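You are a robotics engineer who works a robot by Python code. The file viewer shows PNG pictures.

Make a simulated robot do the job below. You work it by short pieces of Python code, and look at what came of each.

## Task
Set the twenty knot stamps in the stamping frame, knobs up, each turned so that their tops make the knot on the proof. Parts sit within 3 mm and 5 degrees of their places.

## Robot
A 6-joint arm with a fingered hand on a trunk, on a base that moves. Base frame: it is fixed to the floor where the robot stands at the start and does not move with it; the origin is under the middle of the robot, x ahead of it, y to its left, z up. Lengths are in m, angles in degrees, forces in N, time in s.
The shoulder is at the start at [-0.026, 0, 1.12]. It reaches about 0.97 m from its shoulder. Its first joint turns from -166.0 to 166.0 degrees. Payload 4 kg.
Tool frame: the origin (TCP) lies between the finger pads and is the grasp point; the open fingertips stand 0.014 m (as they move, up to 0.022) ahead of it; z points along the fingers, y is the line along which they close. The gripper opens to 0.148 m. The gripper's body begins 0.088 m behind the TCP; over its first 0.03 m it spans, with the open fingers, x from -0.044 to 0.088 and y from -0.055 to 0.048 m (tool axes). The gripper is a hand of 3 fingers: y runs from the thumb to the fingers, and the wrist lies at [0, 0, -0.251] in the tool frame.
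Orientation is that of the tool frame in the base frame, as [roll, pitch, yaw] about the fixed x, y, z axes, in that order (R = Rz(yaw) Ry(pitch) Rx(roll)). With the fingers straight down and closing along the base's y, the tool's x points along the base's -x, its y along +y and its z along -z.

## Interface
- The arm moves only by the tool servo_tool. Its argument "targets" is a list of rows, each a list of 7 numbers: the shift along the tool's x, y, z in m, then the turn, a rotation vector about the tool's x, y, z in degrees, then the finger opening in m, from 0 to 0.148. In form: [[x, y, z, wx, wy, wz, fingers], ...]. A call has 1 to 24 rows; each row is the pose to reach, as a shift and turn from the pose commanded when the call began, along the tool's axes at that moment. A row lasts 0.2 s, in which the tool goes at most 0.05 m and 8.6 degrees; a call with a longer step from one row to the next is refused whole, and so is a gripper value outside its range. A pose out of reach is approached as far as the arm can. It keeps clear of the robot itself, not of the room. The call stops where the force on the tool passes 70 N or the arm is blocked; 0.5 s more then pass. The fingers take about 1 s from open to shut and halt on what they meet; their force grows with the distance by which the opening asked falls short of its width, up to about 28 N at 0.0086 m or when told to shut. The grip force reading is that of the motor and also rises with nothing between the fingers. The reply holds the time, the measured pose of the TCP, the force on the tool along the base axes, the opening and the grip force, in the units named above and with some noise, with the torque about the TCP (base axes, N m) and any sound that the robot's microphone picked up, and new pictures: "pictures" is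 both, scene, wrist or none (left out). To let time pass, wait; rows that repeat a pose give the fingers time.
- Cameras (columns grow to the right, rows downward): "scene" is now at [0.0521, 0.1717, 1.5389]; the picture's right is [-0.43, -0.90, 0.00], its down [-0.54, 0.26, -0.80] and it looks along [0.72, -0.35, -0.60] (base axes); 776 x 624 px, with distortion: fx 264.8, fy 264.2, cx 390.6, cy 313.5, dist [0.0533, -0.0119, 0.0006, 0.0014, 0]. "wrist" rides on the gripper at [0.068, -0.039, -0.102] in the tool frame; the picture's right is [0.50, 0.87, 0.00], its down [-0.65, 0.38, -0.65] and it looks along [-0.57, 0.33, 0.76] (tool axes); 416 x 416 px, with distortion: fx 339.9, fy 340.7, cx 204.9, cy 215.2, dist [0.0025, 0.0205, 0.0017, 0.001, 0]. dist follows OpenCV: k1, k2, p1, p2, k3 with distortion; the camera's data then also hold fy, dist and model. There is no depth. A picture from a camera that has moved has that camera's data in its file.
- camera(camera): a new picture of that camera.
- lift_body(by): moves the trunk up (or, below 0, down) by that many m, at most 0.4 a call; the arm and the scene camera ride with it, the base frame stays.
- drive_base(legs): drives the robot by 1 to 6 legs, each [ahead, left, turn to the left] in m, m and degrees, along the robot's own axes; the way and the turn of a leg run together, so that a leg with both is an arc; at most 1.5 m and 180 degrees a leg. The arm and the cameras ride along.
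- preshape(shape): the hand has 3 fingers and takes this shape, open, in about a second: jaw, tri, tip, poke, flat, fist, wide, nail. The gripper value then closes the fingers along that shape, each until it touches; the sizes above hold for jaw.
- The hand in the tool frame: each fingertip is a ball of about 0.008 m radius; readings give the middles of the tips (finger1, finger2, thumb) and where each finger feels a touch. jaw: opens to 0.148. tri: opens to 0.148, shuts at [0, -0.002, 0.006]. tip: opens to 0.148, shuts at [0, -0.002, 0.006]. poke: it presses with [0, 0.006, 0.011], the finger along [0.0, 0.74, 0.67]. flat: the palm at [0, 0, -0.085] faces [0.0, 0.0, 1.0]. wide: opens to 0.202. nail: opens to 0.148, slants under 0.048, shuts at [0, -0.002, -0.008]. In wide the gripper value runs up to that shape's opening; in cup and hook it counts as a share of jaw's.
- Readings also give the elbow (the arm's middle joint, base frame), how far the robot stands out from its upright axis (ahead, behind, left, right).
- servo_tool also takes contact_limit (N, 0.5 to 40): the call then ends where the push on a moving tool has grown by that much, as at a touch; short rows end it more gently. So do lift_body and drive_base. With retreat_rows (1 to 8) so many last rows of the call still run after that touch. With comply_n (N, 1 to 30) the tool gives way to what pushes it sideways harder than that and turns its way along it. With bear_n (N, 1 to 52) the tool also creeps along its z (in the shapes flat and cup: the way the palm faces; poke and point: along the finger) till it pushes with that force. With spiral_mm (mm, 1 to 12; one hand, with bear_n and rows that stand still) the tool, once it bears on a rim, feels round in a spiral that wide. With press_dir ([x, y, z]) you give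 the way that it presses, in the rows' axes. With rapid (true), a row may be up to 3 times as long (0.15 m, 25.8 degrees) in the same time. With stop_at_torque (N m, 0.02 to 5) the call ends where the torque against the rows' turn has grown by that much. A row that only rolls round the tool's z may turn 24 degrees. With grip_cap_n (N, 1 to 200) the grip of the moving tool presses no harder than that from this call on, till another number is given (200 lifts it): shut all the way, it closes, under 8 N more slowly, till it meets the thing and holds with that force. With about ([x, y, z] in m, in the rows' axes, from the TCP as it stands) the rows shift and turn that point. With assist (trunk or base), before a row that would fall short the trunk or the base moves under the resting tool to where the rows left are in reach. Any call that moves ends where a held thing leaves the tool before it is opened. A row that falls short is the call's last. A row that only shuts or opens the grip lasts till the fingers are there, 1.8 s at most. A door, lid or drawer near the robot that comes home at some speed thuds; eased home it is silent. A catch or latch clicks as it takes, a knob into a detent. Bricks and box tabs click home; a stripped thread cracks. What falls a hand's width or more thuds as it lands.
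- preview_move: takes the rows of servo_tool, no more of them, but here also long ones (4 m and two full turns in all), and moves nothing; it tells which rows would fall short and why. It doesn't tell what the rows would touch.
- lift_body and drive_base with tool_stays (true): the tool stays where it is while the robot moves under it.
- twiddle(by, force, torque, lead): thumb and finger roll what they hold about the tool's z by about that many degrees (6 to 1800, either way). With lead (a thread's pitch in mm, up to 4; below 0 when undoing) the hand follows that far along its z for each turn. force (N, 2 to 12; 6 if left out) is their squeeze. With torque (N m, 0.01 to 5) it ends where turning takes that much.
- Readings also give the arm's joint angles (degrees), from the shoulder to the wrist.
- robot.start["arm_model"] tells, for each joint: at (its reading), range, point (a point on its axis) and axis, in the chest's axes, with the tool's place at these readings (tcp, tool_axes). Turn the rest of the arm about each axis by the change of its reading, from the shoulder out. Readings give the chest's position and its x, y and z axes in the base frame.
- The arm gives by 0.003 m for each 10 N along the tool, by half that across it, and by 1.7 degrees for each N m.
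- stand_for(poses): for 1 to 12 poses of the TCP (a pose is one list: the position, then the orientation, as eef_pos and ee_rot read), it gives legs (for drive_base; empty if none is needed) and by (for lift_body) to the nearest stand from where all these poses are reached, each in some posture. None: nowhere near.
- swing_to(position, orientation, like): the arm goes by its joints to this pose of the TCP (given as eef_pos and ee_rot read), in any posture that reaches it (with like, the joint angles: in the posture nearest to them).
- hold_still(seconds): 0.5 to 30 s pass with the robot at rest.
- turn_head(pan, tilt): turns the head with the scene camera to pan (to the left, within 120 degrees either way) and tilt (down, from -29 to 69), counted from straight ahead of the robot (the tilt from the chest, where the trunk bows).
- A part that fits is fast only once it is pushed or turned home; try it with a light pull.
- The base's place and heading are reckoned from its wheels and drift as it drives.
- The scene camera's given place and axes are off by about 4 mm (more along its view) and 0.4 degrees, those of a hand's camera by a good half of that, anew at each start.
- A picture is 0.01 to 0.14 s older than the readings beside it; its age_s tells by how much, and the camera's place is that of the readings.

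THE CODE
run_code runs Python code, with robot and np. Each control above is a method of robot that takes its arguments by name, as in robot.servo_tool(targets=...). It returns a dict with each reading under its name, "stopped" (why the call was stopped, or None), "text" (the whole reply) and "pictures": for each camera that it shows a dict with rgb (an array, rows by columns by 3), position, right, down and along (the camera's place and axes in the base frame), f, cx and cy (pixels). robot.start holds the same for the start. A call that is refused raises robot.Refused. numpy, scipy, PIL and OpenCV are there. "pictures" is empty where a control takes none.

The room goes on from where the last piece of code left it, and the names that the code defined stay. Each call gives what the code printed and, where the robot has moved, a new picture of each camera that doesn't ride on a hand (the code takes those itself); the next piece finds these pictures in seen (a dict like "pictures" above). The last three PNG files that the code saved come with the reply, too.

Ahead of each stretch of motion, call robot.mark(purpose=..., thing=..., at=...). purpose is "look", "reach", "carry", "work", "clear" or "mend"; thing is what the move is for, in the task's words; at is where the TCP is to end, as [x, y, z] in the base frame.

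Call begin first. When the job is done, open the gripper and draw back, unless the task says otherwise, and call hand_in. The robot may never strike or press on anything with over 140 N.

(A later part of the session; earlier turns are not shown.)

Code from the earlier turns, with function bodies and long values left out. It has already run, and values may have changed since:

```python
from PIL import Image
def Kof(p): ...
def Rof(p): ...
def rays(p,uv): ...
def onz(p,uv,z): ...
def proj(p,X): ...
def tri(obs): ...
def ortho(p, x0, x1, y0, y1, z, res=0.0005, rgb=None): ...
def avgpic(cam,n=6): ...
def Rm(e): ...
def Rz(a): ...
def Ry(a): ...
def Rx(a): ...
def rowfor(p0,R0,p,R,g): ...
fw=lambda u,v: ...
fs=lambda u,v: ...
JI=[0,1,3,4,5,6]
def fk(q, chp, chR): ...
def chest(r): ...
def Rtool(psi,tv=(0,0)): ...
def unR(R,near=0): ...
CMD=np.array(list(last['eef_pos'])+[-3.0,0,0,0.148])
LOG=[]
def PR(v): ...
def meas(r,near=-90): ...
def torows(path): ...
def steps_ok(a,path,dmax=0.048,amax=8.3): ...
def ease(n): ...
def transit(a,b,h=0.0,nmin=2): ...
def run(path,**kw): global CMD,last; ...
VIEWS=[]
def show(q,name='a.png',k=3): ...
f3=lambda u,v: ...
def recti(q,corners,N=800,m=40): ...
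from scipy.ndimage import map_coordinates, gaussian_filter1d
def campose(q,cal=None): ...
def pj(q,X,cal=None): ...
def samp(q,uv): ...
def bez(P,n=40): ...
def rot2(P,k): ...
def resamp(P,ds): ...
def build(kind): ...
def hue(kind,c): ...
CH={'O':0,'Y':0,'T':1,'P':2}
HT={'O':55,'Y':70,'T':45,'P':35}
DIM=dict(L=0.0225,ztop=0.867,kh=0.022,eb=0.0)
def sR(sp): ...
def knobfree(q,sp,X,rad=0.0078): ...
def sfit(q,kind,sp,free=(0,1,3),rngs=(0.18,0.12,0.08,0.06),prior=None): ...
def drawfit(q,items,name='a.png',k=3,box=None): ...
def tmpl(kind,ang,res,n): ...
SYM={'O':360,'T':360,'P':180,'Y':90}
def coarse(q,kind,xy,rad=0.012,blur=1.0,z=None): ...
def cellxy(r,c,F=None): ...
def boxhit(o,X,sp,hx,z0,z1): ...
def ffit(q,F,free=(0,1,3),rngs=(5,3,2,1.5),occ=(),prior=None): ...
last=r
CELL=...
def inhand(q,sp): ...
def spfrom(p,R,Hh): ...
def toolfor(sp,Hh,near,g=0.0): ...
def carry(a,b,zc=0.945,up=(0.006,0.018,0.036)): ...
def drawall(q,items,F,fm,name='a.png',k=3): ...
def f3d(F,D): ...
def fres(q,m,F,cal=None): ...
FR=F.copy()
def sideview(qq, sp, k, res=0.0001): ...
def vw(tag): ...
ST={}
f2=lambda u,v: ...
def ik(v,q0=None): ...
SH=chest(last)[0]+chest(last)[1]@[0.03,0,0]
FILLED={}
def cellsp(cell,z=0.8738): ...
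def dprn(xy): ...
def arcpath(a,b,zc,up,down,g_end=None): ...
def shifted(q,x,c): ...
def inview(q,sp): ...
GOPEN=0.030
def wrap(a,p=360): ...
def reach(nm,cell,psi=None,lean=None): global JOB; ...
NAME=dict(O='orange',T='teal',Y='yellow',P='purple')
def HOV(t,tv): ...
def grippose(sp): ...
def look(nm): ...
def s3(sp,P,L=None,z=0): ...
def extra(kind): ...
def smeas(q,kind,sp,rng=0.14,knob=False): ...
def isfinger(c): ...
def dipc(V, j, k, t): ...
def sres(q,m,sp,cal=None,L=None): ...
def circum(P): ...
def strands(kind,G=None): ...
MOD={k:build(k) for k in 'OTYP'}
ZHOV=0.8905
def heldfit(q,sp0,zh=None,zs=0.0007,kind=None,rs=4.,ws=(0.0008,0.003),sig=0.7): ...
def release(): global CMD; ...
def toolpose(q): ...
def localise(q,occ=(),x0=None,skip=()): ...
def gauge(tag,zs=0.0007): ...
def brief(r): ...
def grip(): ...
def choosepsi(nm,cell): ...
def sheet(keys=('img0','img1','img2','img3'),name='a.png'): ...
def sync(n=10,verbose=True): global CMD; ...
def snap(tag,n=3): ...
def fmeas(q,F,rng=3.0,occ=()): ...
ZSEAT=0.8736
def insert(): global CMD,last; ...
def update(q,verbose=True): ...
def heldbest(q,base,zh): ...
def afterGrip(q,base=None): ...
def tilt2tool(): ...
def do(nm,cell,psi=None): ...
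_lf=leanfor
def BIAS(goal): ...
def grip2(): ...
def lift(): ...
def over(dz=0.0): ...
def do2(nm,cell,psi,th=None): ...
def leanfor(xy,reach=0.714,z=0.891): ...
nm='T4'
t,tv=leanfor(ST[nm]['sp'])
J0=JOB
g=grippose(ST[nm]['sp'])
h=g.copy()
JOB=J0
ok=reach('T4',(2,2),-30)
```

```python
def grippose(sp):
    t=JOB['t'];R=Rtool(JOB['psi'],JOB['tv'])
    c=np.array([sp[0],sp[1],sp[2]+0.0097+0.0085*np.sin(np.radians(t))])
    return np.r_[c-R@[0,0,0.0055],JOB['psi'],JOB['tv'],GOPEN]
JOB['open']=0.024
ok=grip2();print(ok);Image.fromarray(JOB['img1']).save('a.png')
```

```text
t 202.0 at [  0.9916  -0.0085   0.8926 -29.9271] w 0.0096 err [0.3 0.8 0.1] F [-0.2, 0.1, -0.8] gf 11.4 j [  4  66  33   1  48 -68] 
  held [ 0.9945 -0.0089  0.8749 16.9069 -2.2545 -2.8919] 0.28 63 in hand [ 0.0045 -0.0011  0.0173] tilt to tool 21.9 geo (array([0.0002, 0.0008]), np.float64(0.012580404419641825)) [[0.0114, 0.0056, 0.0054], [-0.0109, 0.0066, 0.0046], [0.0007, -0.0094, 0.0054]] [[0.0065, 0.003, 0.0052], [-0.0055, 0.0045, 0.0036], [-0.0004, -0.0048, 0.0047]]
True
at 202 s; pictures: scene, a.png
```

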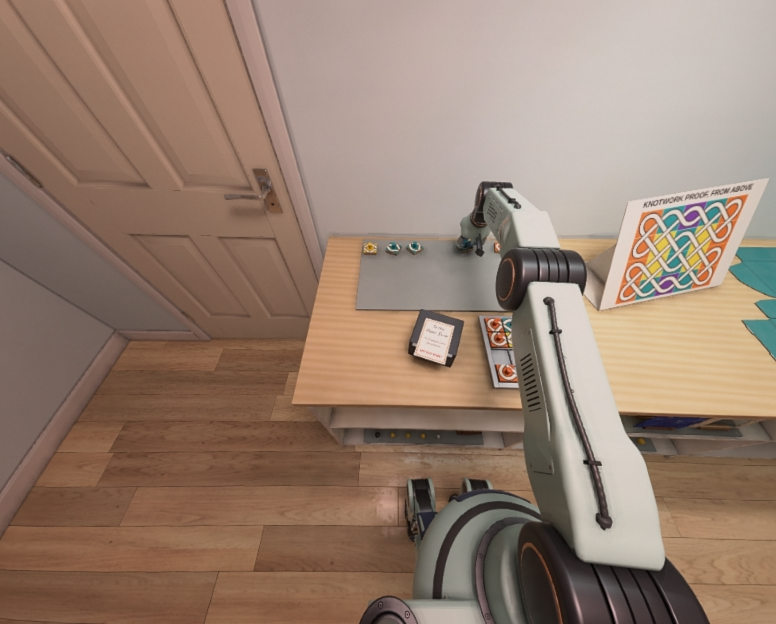

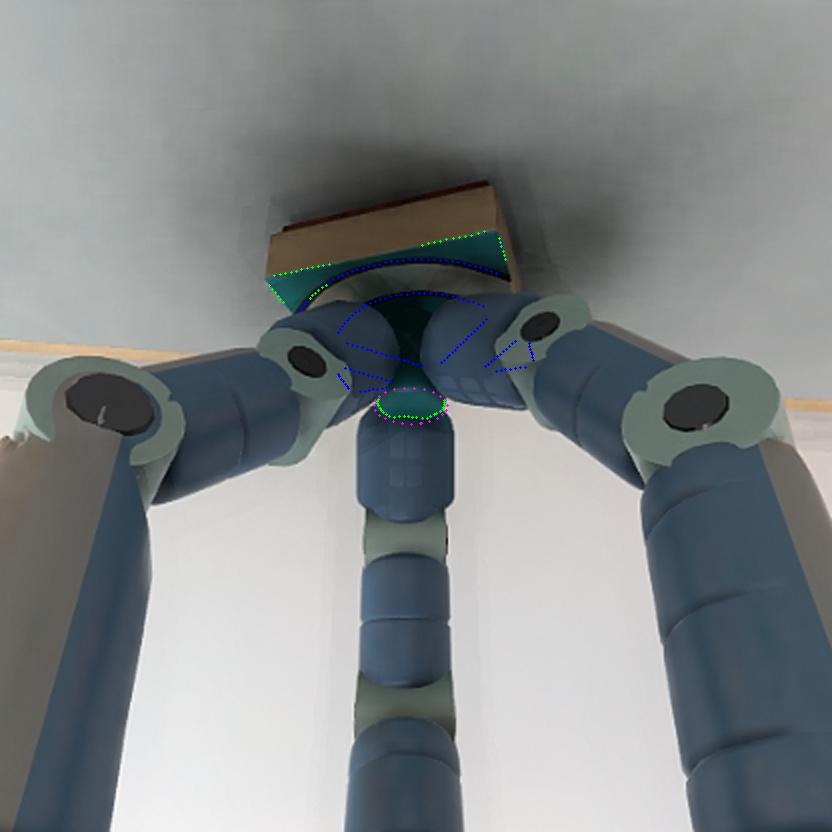

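```python
ok=lift();print(ok);Image.fromarray(JOB['img1'][120:500,220:600]).resize((1140,1140),Image.BICUBIC).save('a.png')
q=VIEWS[-1];I=q['rgb'][60:250,110:300].astype(float);Image.fromarray((255*(I/255)**0.6).astype(np.uint8)).resize((1140,1140),Image.BICUBIC).save('b.png')
```

```text
t 203.3 at [  0.9868  -0.0088   0.934  -29.9271] w 0.0097 err [ 1.5 -0.3  1.5] F [0.3, 0.2, -0.3] gf 12.0 j [  4  62  36   1  50 -68] 
  held [ 0.9892 -0.0084  0.9148 16.9204 -3.3395 -5.145 ] 0.31 58 in hand [ 0.0039 -0.001   0.0177] tilt to tool 19.6 geo (array([0.0001, 0.0008]), np.float64(0.01277539888938641)) [[0.0114, 0.0056, 0.0054], [-0.0109, 0.0066, 0.0046], [0.0007, -0.0094, 0.0054]] [[0.0056, 0.0039, 0.0048], [-0.0067, 0.0038, 0.0029], [-0.0001, -0.0051, 0.005]]
True
at 203 s; pictures: scene, a.png, b.png
```

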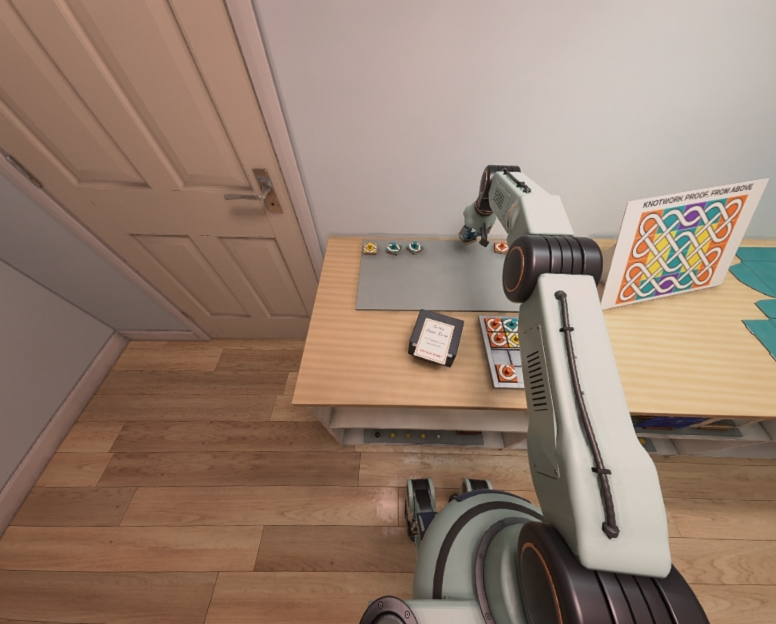

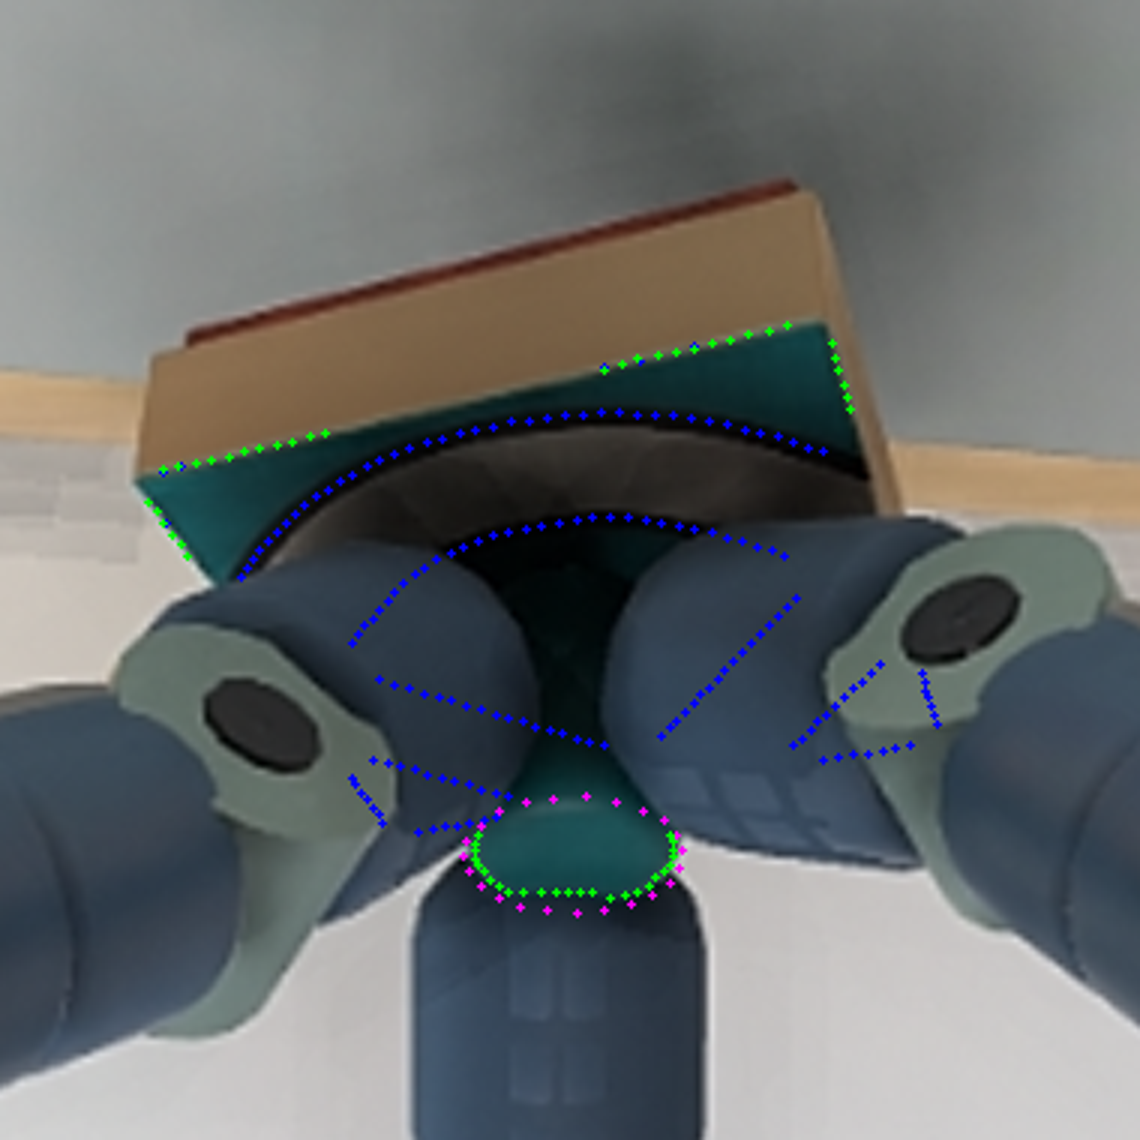

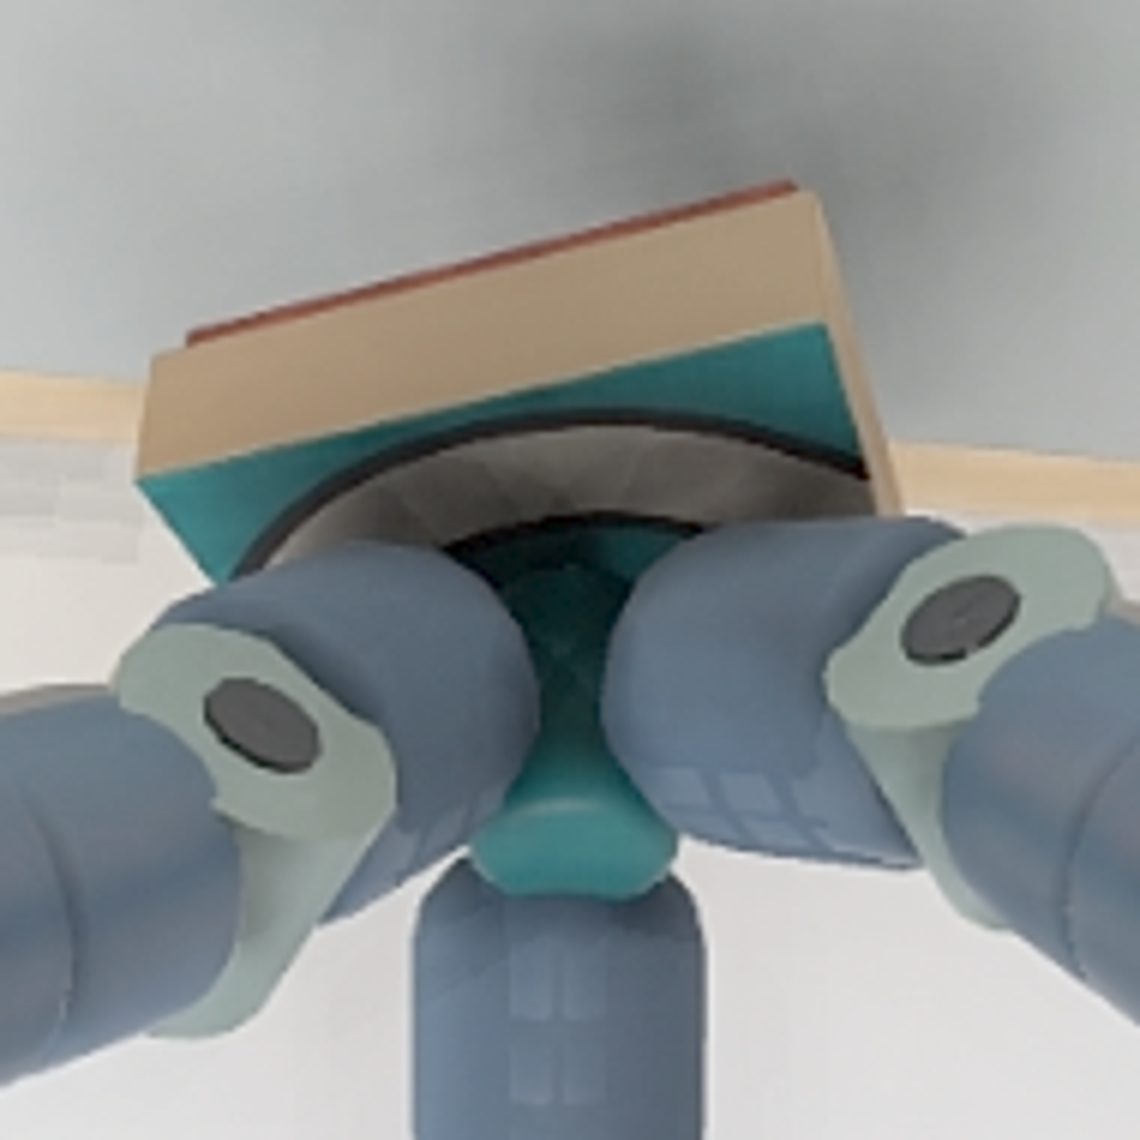

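```python
DIM['wood']=0.0103
EB=np.zeros(5);EW=np.array([1,.7,.7,.6,.5])
def smeas(q,kind,sp,rng=0.14,knob=False):
    M=MOD[kind];out=[];o,_=campose(q);oc=(o-sp[:3])@sR(sp)/DIM['L'];va=np.degrees(np.arctan2(np.linalg.norm(oc[:2]),oc[2]))
    ds=0.01;pad=0.12;t=np.arange(-rng-pad,rng+pad+1e-6,ds);k=int(round(pad/ds))
    def prof(P,N,z=0): return samp(q,pj(q,s3(sp,P[:,None]+N[:,None]*t[None,:,None],z=z)))
    def sub(g,j):
        a,b,c=g[j-1:j+2];d=a-2*b+c
        return t[j]+ds*np.clip(0.5*(a-c)/d,-1,1) if abs(d)>1e-9 else t[j]
    P,N=M['P'],M['N'];ok0=knobfree(q,sp,s3(sp,P));C=prof(P,N)
    V=gaussian_filter1d(C[...,CH[kind]],2,axis=1);Hh=hue(kind,C)/(C.max(-1)+15)*215;Wt=C.min(-1);Sat=np.ptp(C,axis=-1)/(C.max(-1)+1)
    for i in np.where(ok0&np.isfinite(V).all(1))[0]:
        j=k+np.argmin(V[i,k:-k])
        if j<=k or j>=len(t)-k-1: continue
        if V[i,j]>0.72*min(V[i,j-k],V[i,j+k]) or Hh[i,j-k]<HT[kind]*0.6 or Wt[i,j+k]<(24 if knob else 62) or Hh[i,j+k]>HT[kind]*0.8 or Sat[i,j+k]>0.35 or C[i,j+k,2]>C[i,j+k,0]*1.2: continue
        out.append((P[i],N[i],dipc(V[i],j,k,t),0,0))
    P,N=M['EP'],M['EN'];ok0=knobfree(q,sp,s3(sp,P));C=prof(P,N);Hh=hue(kind,C);Hn=Hh/(C.max(-1)+15)*215
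    D=-gaussian_filter1d(Hh,2.5,axis=1,order=1)
    for i in np.where(ok0&np.isfinite(Hh).all(1))[0]:
        j=k+np.argmax(D[i,k:-k])
        if j<=k or j>=len(t)-k-1: continue
        if Hn[i,j-6]<HT[kind] or Hh[i,j+8]>0.55*Hh[i,j-6] or isfinger(C[i,j+8]): continue
        out.append((P[i],N[i],sub(D[i],j),1,0))
    P,N=M['WP'],M['WN'];ok0=(N@oc[:2])>1.6;C=prof(P,N);V=C[...,2];D=-gaussian_filter1d(V,2.5,axis=1,order=1)
    for i in np.where(ok0&np.isfinite(V).all(1))[0]:
        j=k+np.argmax(D[i,k:-k])
        if j<=k or j>=len(t)-k-1: continue
        a,b=C[i,j-5],C[i,j+7]
        if a.min()<80 or np.ptp(a)>0.3*a.max() or b[2]>0.7*a[2] or b[0]-b[2]<12: continue
        out.append((P[i],N[i],sub(D[i],j),2,0))
    if knob:
        da=np.arange(-100,101,8) if va<50 else np.r_[np.arange(-110,-44,8),np.arange(46,111,8)]
        a=np.arctan2(-oc[1],-oc[0])+np.radians(da);N=np.c_[np.cos(a),np.sin(a)];P=N*DIM['kr']/DIM['L']
        C=prof(P,N,DIM['kz']);Hh=hue(kind,C);Hn=Hh/(C.max(-1)+15)*215;D=-gaussian_filter1d(Hh,2.5,axis=1,order=1)
        for i in np.where(np.isfinite(Hh).all(1))[0]:
            j=k+np.argmax(D[i,k:-k])
            if j<=k or j>=len(t)-k-1: continue
            if Hn[i,j-6]<HT[kind]*0.8 or Hh[i,j+7]>0.6*Hh[i,j-6]: continue
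            out.append((P[i],N[i],sub(D[i],j),3,DIM['kz']))
        if va>48:
            e=np.arange(-0.8,0.81,0.1);P=np.vstack([rot2(np.c_[e*0+1,e],a) for a in range(4)]);N=np.vstack([rot2(np.c_[e*0+1,e*0],a) for a in range(4)])
            ok0=(N@oc[:2]-1)>0.7*oc[2];C=prof(P,N,-DIM['wood']);V=C[...,1];D=-gaussian_filter1d(V,2.5,axis=1,order=1)
            for i in np.where(ok0&np.isfinite(V).all(1))[0]:
                j=k+np.argmax(D[i,k:-k])
                if j<=k or j>=len(t)-k-1: continue
                a=C[i,j-7];b=C[i,j+np.argmin(V[i,j:j+10])]
                if a[0]-a[2]<15 or a[0]>1.6*a[1] or b[1]>0.72*a[1] or b[0]<1.4*b[1]: continue
                out.append((P[i],N[i],sub(D[i],j),4,-DIM['wood']))
    if not out: return None
    P,N,tt,ty,Z=[np.array([o[i] for o in out]) for i in range(5)]
    X=P+N*tt[:,None];uv=pj(q,s3(sp,X,z=Z));Tn=np.c_[-N[:,1],N[:,0]]
    tg=pj(q,s3(sp,X+0.01*Tn,z=Z))-uv;n=np.c_[-tg[:,1],tg[:,0]];n/=np.linalg.norm(n,axis=1)[:,None]
    n*=np.sign(((pj(q,s3(sp,X+0.01*N,z=Z))-uv)*n).sum(1))[:,None]
    return dict(P=P,uv=uv,n=n,ty=ty,X=X,N=N,Z=Z)
v=vw('hoverT4');a,m=sfit(v,'T',JOB['sp'],free=range(6));mk=smeas(v,'T',a,0.1,True);r_=sres(v,mk,a)/EW[mk['ty']]
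print(a,[(i,int((mk['ty']==i).sum()),round(float(np.median(r_[mk['ty']==i])),2)) for i in range(5) if (mk['ty']==i).any()])
if (mk['ty']==4).any(): EB[4]=np.median(r_[mk['ty']==4])
for tag in ('gripT4','liftT4'):
    v=vw(tag);a,m=heldfit(v,spfrom(*toolpose(v),JOB['HH']),0.0127,0.0015,ws=(0.0015,0.003));print(tag,a,round(m['rms'],2),m['in'],np.bincount(m['ty']),m['geo'],m['sd'].round(2))
JOB['HH']=inhand(v,a);JOB['zh']=m['geo'][1];print(tilt2tool())
drawfit(v,[('T',a,m)],'a.png',6,(110,60,300,250))
def plan(cell,th=None,dz=0.002):
    k=JOB['kind'];cur=spfrom(*PR(CMD),JOB['HH']);tgt=cellsp(cell,ZHOV+dz);t_=wrap(tgt[3]-cur[3],SYM[k])
    if th is not None: t_=th+wrap(t_-th,SYM[k])
    tgt[3]=cur[3]+t_;goal=toolfor(tgt,JOB['HH'],CMD[3]+t_);path=arcpath(CMD,goal,0.95,(0.0,),(0.026,0.009,0))[1:]+[goal-[0,0,0.019,0,0,0,0]]
    qq=None;Q=[]
    for v in path: qq,e=ik(v,qq);Q.append(np.r_[qq[JI],e])
    print(cell,'turn',round(t_),'goal',goal.round(3));print(np.array(Q)[-7:].round(0).astype(int).tolist());print('  ',robot.preview_move(targets=torows(path))['text'].split('\n')[0])
for c in [(2,2),(3,1),(3,3)]: plan(c)
```

```text
[ 0.9942 -0.0096  0.8737 15.1342  0.1178 -0.7697] [(0, 106, 0.06), (1, 55, 0.07), (2, 7, 0.18), (3, 23, 0.15)]
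gripT4 [ 0.9942 -0.0088  0.8751 17.4317 -1.6731 -2.3808] 0.34 107 [48 34  0 18 17] (array([0.0003, 0.0008]), np.float64(0.012422101278645197)) [0.56 0.23 0.35 0.89 0.73 0.66]
liftT4 [ 0.9889 -0.0083  0.9151 17.6392 -2.5111 -4.9245] 0.38 90 [33 34  0 18 17] (array([0.0004, 0.0008]), np.float64(0.012445430568262236)) [0.55 0.24 0.36 0.93 0.82 0.75]
19.9
(2, 2) turn -22 goal [  0.557  -0.112   0.91  -51.991  -7.983 -18.21    0.   ]
[[19, 16, 122, 14, 14, -77, 0], [23, 13, 128, 21, 12, -86, 0], [26, 10, 133, 28, 11, -94, 0], [28, 11, 135, 39, 9, -106, 0], [27, 14, 135, 55, 7, -121, 0], [27, 15, 135, 66, 6, -133, 0], [27, 18, 136, 99, 6, -165, 0]]
   every row is in reach
(3, 1) turn -22 goal [  0.512  -0.06    0.91  -51.991  -7.983 -18.21    0.   ]
[[16, 10, 132, 10, 10, -71, 0], [19, 6, 139, 20, 8, -81, 0], [22, 3, 144, 30, 7, -92, 0], [23, 5, 146, 59, 4, -121, 0], [23, 8, 146, 112, 4, -175, 0], [23, 10, 146, 134, 5, -196, 0], [23, 13, 147, 155, 8, -218, 0]]
   would fall short: row 14, 15 (row 14: joint 3, 6 at its end (1 is at the shoulder); short by 0.006 m and 0.0 degrees; another posture of the arm reaches the last pose; with assist the robot looks for a place from which the rows are in reach)
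(3, 3) turn -22 goal [  0.506  -0.156   0.91  -51.991  -7.983 -18.21    0.   ]
[[28, 14, 127, 32, 14, -102, 0], [33, 11, 133, 41, 13, -114, 0], [38, 9, 136, 48, 14, -124, 0], [39, 11, 138, 60, 13, -136, 0], [39, 13, 138, 73, 11, -150, 0], [39, 15, 138, 82, 11, -158, 0], [38, 18, 138, 100, 11, -177, 0]]
   every row is in reach
at 203 s; pictures: scene, a.png
```

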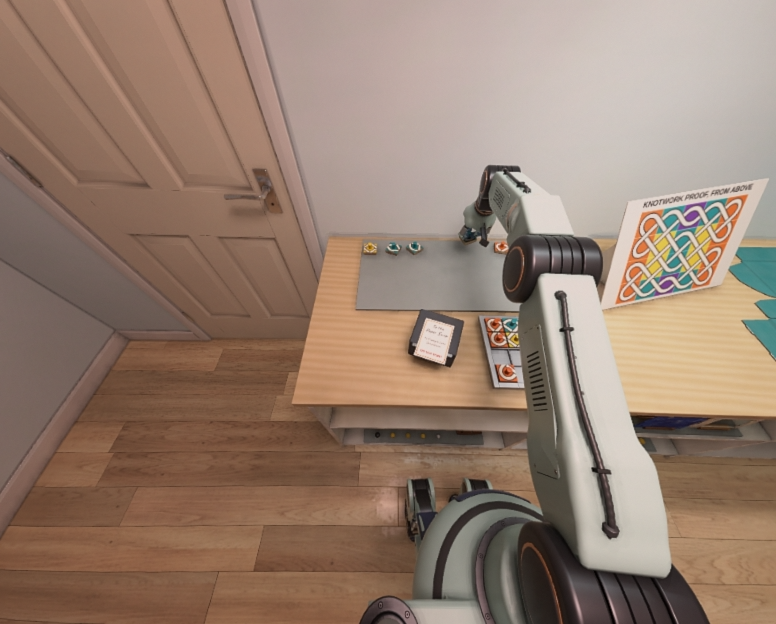

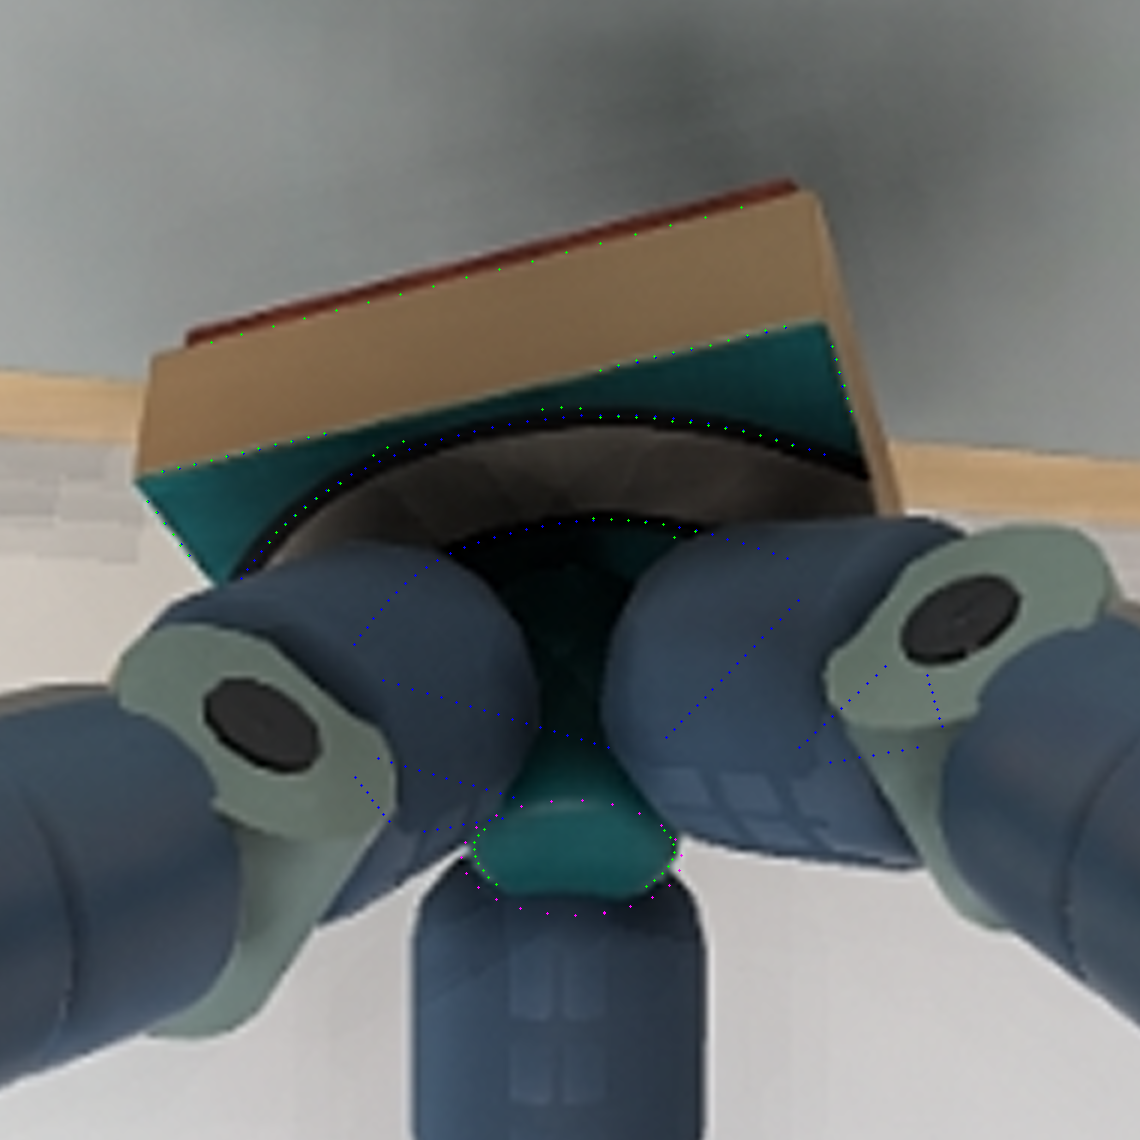

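```python
def relieve(tg):
    """leave a degree or two of the lean to the cell, which levels the stamp"""
    rl=JOB.get('relief',0)
    if rl:
        tv=toolfor(tg,JOB['HH'],CMD[3])[4:6];tg=tg.copy();tg[4:6]=-rl*tv/np.linalg.norm(tv);tg[:3]+=(sR(tg)@[0,0,0.011]-[0,0,0.011]);tg[2]+=0.022*np.radians(rl)*0.6
    return tg
def over(dz=0.0):
    cell=JOB['cell'];k=JOB['kind'];p,R=PR(CMD);cur=spfrom(p,R,JOB['HH'])
    tgt=cellsp(cell,ZHOV+dz);th=wrap(tgt[3]-cur[3],SYM[k])
    if JOB.get('th') is not None: th=JOB['th']+wrap(th-JOB['th'],SYM[k])
    tgt[3]=cur[3]+th;JOB['yaw']=tgt[3];tgt=relieve(tgt)
    goal=toolfor(tgt,JOB['HH'],CMD[3]+th);goal[:2]+=BIAS(goal)
    path=arcpath(CMD,goal,0.955,(0.0,),(0.028,0.018,0.008,0.002,0))[1:];JOB['path']=path
    t=robot.preview_move(targets=torows(path[:24]))['text'].split('\n')[0]
    if 'every row' not in t: print(t);return False
    robot.mark(purpose="carry",thing=NAME[k]+" knot stamp",at=[float(goal[0]),float(goal[1]),float(goal[2]-0.017-dz)])
    r=run(path);brief(r)
    return gauge('over',0.0012)
def gauge(tag,zs=0.0007):
    k=JOB['kind'];cell=JOB['cell'];q=snap(tag+JOB['nm'],4)
    sp,m=heldfit(q,spfrom(*toolpose(q),JOB['HH']),JOB['zh'],zs,ws=(0.0012,0.003))
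    if m is None: print('held stamp not found');show(q,k=2);return False
    JOB['HH']=inhand(q,sp)
    q2,info=localise(q,occ=[sp],x0=[2,0,1,0,0,0]);x=info['x'];true=toolpose(q2);s2=spfrom(*true,JOB['HH'])
    bot=s2[:3]+sR(s2)@[0,0,-0.011];tg=cellsp(cell);JOB.update(true=true,s2=s2,q=q,q2=q2,info=info,x=x)
    dy=wrap(s2[3]-tg[3],SYM[k]);JOB['off']=np.r_[(bot-tg[:3])[:2]*1e3,dy]
    print('  %s: foot off mm'%tag,JOB['off'][:2].round(1),'yaw',round(dy,1),'tilt',s2[4:].round(1),'top z',round(s2[2],4),'| rms',round(m['rms'],2),m['in'],'zh',round(m['geo'][1],4),(m['geo'][0]*1e3).round(1),'to tool',tilt2tool(),'| loc',x.round(2),info['inf'],'/',info['nf'],[(c,n,e) for c,n,e in info['ns']])
    m2=dict(m);JOB['img2']=drawall(q2,[(k,s2,m2)]+[(CELL[c_][0],sp_,m_) for c_,sp_,m_ in info['sm']],FR,info['fm'],None,2)
    return m['in']>30 and m['rms']<0.5 and abs(dy)<12 and (info['inf']+sum(n for _,n,_ in info['ns']))>40
JOB['relief']=1.5
ok=over(0.001);print(ok);Image.fromarray(JOB['img2']).resize((1248,1248)).save('a.png')
```

```text
t 206.8 at [  0.556   -0.1115   0.9088 -52.1165] w 0.0097 err [ 0.3  0.4 -0.7] F [0.6, 0.1, 0.5] gf 11.7 j [  27   16  134   50    7 -116] 
  over: foot off mm [-0.4 -0.2] yaw 1.2 tilt [-0.2  1.1] top z 0.8925 | rms 0.3 106 zh 0.0121 [-0.6  0.7] to tool 19.2 | loc [ 1.33  0.2   0.41  0.03  0.17 -0.  ] 72 / 72 [((1, 0), 69, 0.19), ((1, 1), 66, 0.11), ((1, 2), 10, 0.04), ((0, 1), 13, 0.13), ((0, 2), 105, 0.12), ((0, 4), 117, 0.11), ((0, 0), 20, 0.11), ((0, 3), 46, 0.14), ((2, 3), 79, 0.07), ((3, 2), 83, 0.25), ((2, 4), 68, 0.21)]
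True
at 207 s; pictures: scene, a.png
```

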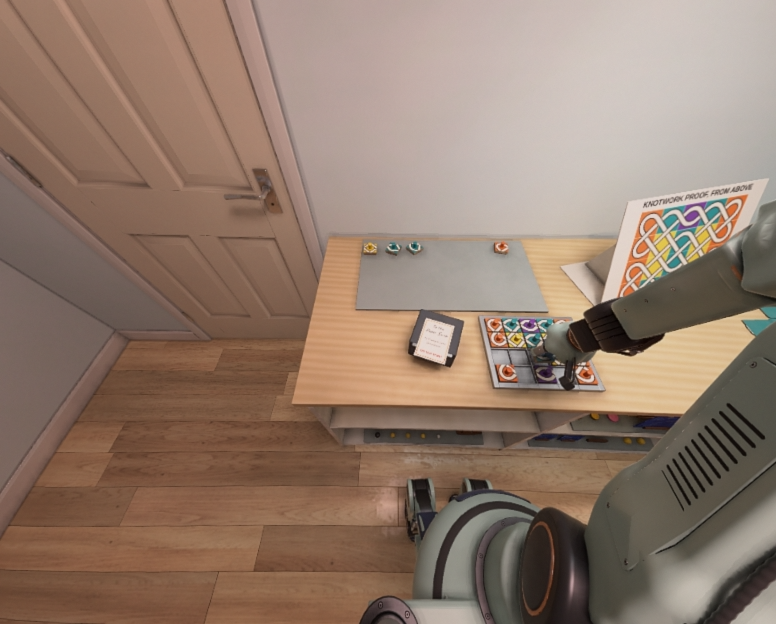

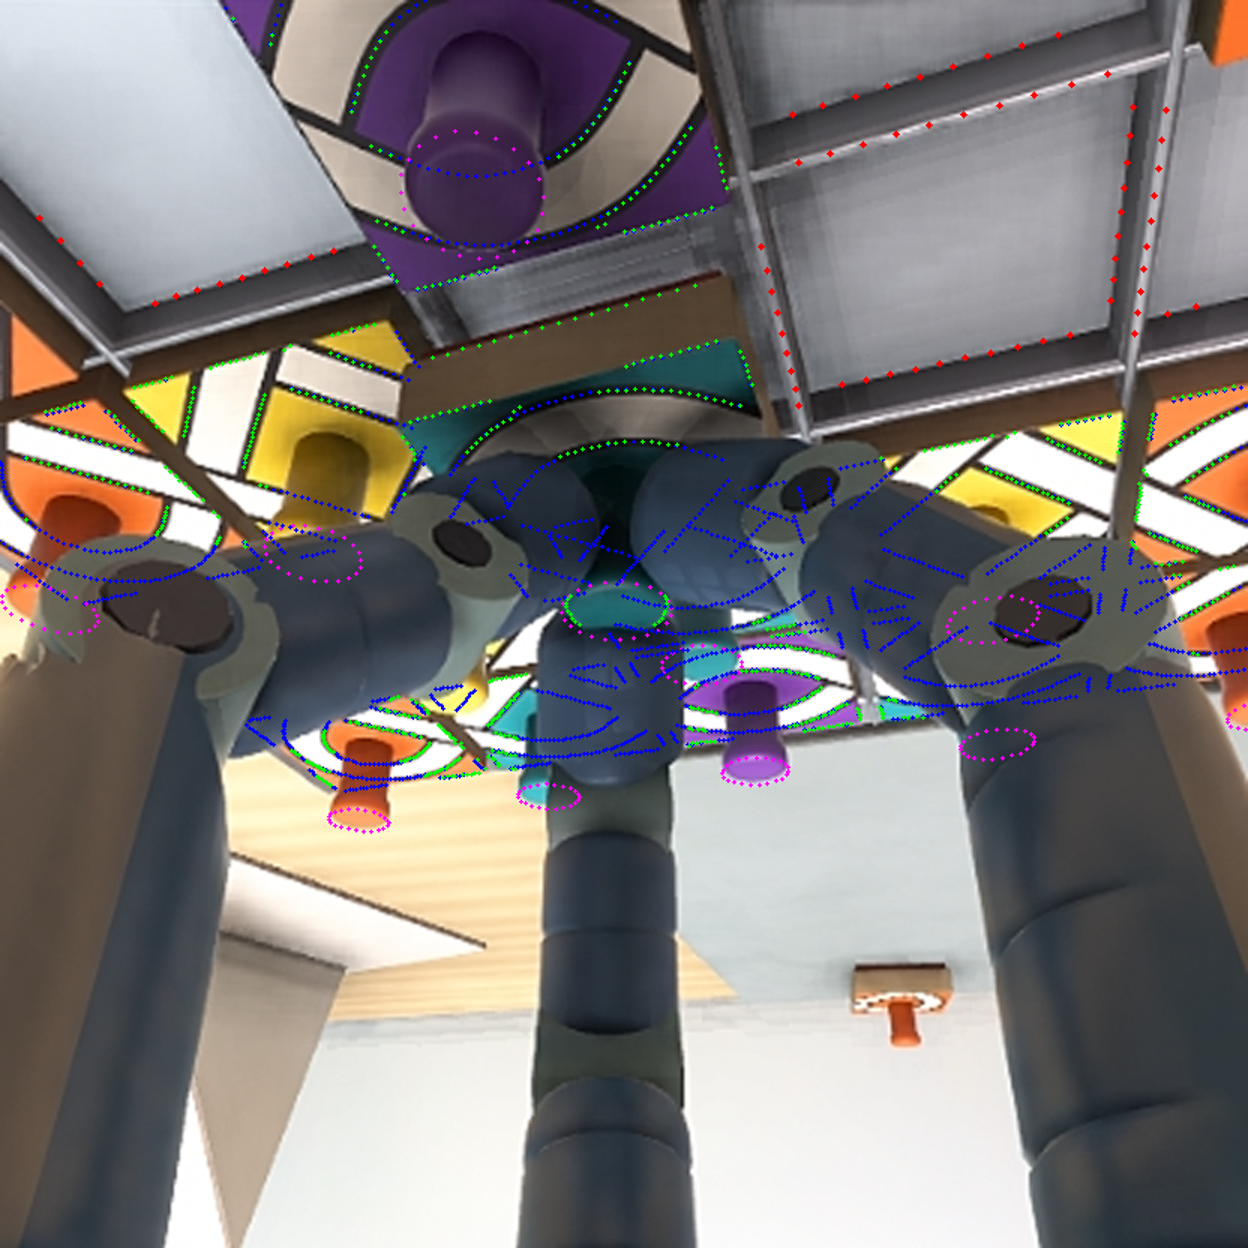

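```python
def insert():
    """lower the held stamp into its cell, lining it up in the first rows"""
    global CMD,last
    cell=JOB['cell'];k=JOB['kind'];s2=JOB['s2'];tg=cellsp(cell,ZSEAT);tg[3]=s2[3]+wrap(tg[3]-s2[3],SYM[k]);tg=relieve(tg)
    want=toolfor(tg,JOB['HH'],CMD[3]);psi,tv=unR(JOB['true'][1],CMD[3]);now=np.r_[JOB['true'][0],psi,tv,0]
    d=want-now;d[6]=0;b=CMD+d;b[6]=0;H=-d[2]
    hs=[h for h in (0.011,0.008,0.0055,0.0032,0.0012,-0.0004) if h<H-0.0005];path=[]
    for h in hs: v=b.copy();v[2]+=h;path.append(v)
    v=CMD+d*(0.9 if H>0.012 else 1);v[2]=CMD[2]-(H-hs[0])*(0.5 if H>0.012 else 0);v[6]=0
    path=(transit(CMD,v,0,1) if not steps_ok(CMD,[v]) else [v])+path
    t=robot.preview_move(targets=torows(path))['text'].split('\n')[0]
    if 'every row' not in t: print(t);return False
    robot.mark(purpose="carry",thing=NAME[k]+" knot stamp",at=[float(x) for x in b[:3]])
    r=robot.servo_tool(targets=torows(path),contact_limit=4.5);last=r;LOG.append(r)
    if r['stopped'] or 'short' in r['text']:
        CMD=meas(r,CMD[3]);CMD[6]=0;CMD[3:6]=b[3:6];sync(14,False);print('  touch:',r['text'].split('\n')[-1][:100],'of',len(path),'vs aim',((CMD-b)[:3]*1e3).round(1))
    else: CMD=path[-1].copy()
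    brief(r);ok=gauge('in',0.001)
    return ok and JOB['s2'][2]<ZSEAT+0.0025 and np.abs(JOB['off'][:2]).max()<1.6 and np.abs(JOB['s2'][4:]).max()<5
def release(op=0.024):
    global CMD
    k=JOB['kind'];cell=JOB['cell']
    robot.mark(purpose="clear",thing=NAME[k]+" knot stamp",at=[float(CMD[0]),float(CMD[1]),float(CMD[2]+0.035)])
    b=CMD.copy();b[6]=op;r=run([b]);print('  ',r['contact_force'],r.get('touch'))
    q=snap('rel'+JOB['nm']);tg=cellsp(cell);q2,info=localise(q,occ=[tg],x0=JOB['x'])
    sp,m=sfit(q2,k,tg,free=(0,1,3));sp,m=sfit(q2,k,sp,free=range(6),rngs=(0.1,0.07,0.05))
    JOB['img3']=drawall(q2,[(k,sp,m)],FR,info['fm'],None,2)
    if m is None: print('  released stamp not found');return False
    d=sp-tg;print('  set',cell,'off mm',(d[:3]*1e3).round(1),'deg',d[3:].round(1),'rms',round(m['rms'],2),m['in'],'loc',info['x'].round(2))
    ok=m['in']>40 and m['rms']<0.35 and abs(d[2])<0.002 and np.abs(d[:2]).max()<0.0022 and np.abs(d[4:]).max()<2.5 and abs(d[3])<3
    if ok:
        s4,m4=sfit(q2,k,tg,free=(0,1,3),rngs=(0.1,0.07,0.05));dd=(s4-tg);loc=np.clip(Rz(FR[3]).T[:2,:2]@dd[:2],-0.0008,0.0008)
        f=tg.copy();f[:2]+=Rz(FR[3])[:2,:2]@loc;f[3]+=np.clip(dd[3],-1.5,1.5);FILLED[cell]=f;ST[JOB['nm']]['done']=cell
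    return ok
ok=insert() and release();print(ok);sheet(('img2','img3'))
```

```text
t 208.5 at [  0.5561  -0.112    0.8911 -53.0864] w 0.01 err [-0.1  0.1  0.6] F [-0.7, 0.5, 1.7] gf 11.8 j [  27   19  134   64    6 -129] 
  in: foot off mm [ 0.6 -0.8] yaw -1.7 tilt [-0.2  0.8] top z 0.874 | rms 0.23 93 zh 0.0122 [-0.2 -0.1] to tool 18.2 | loc [ 1.01  0.14  1.03 -0.17  0.34  0.18] 55 / 58 [((1, 4), 43, 0.18), ((1, 3), 42, 0.04), ((1, 1), 24, 0.27), ((1, 2), 60, 0.06), ((0, 1), 56, 0.09), ((0, 2), 122, 0.13), ((0, 4), 107, 0.17), ((0, 0), 11, 0.23), ((0, 3), 45, 0.17), ((2, 3), 81, 0.18), ((3, 2), 113, 0.2), ((2, 4), 20, 0.35)]
   [-0.4, -0.2, 0.3] None
  set (2, 2) off mm [-0.6 -0.2  1. ] deg [0.4 0.6 0.2] rms 0.12 74 loc [ 1.37 -0.01  0.67 -0.14  0.36  0.2 ]
True
at 210 s; pictures: scene, a.png
```

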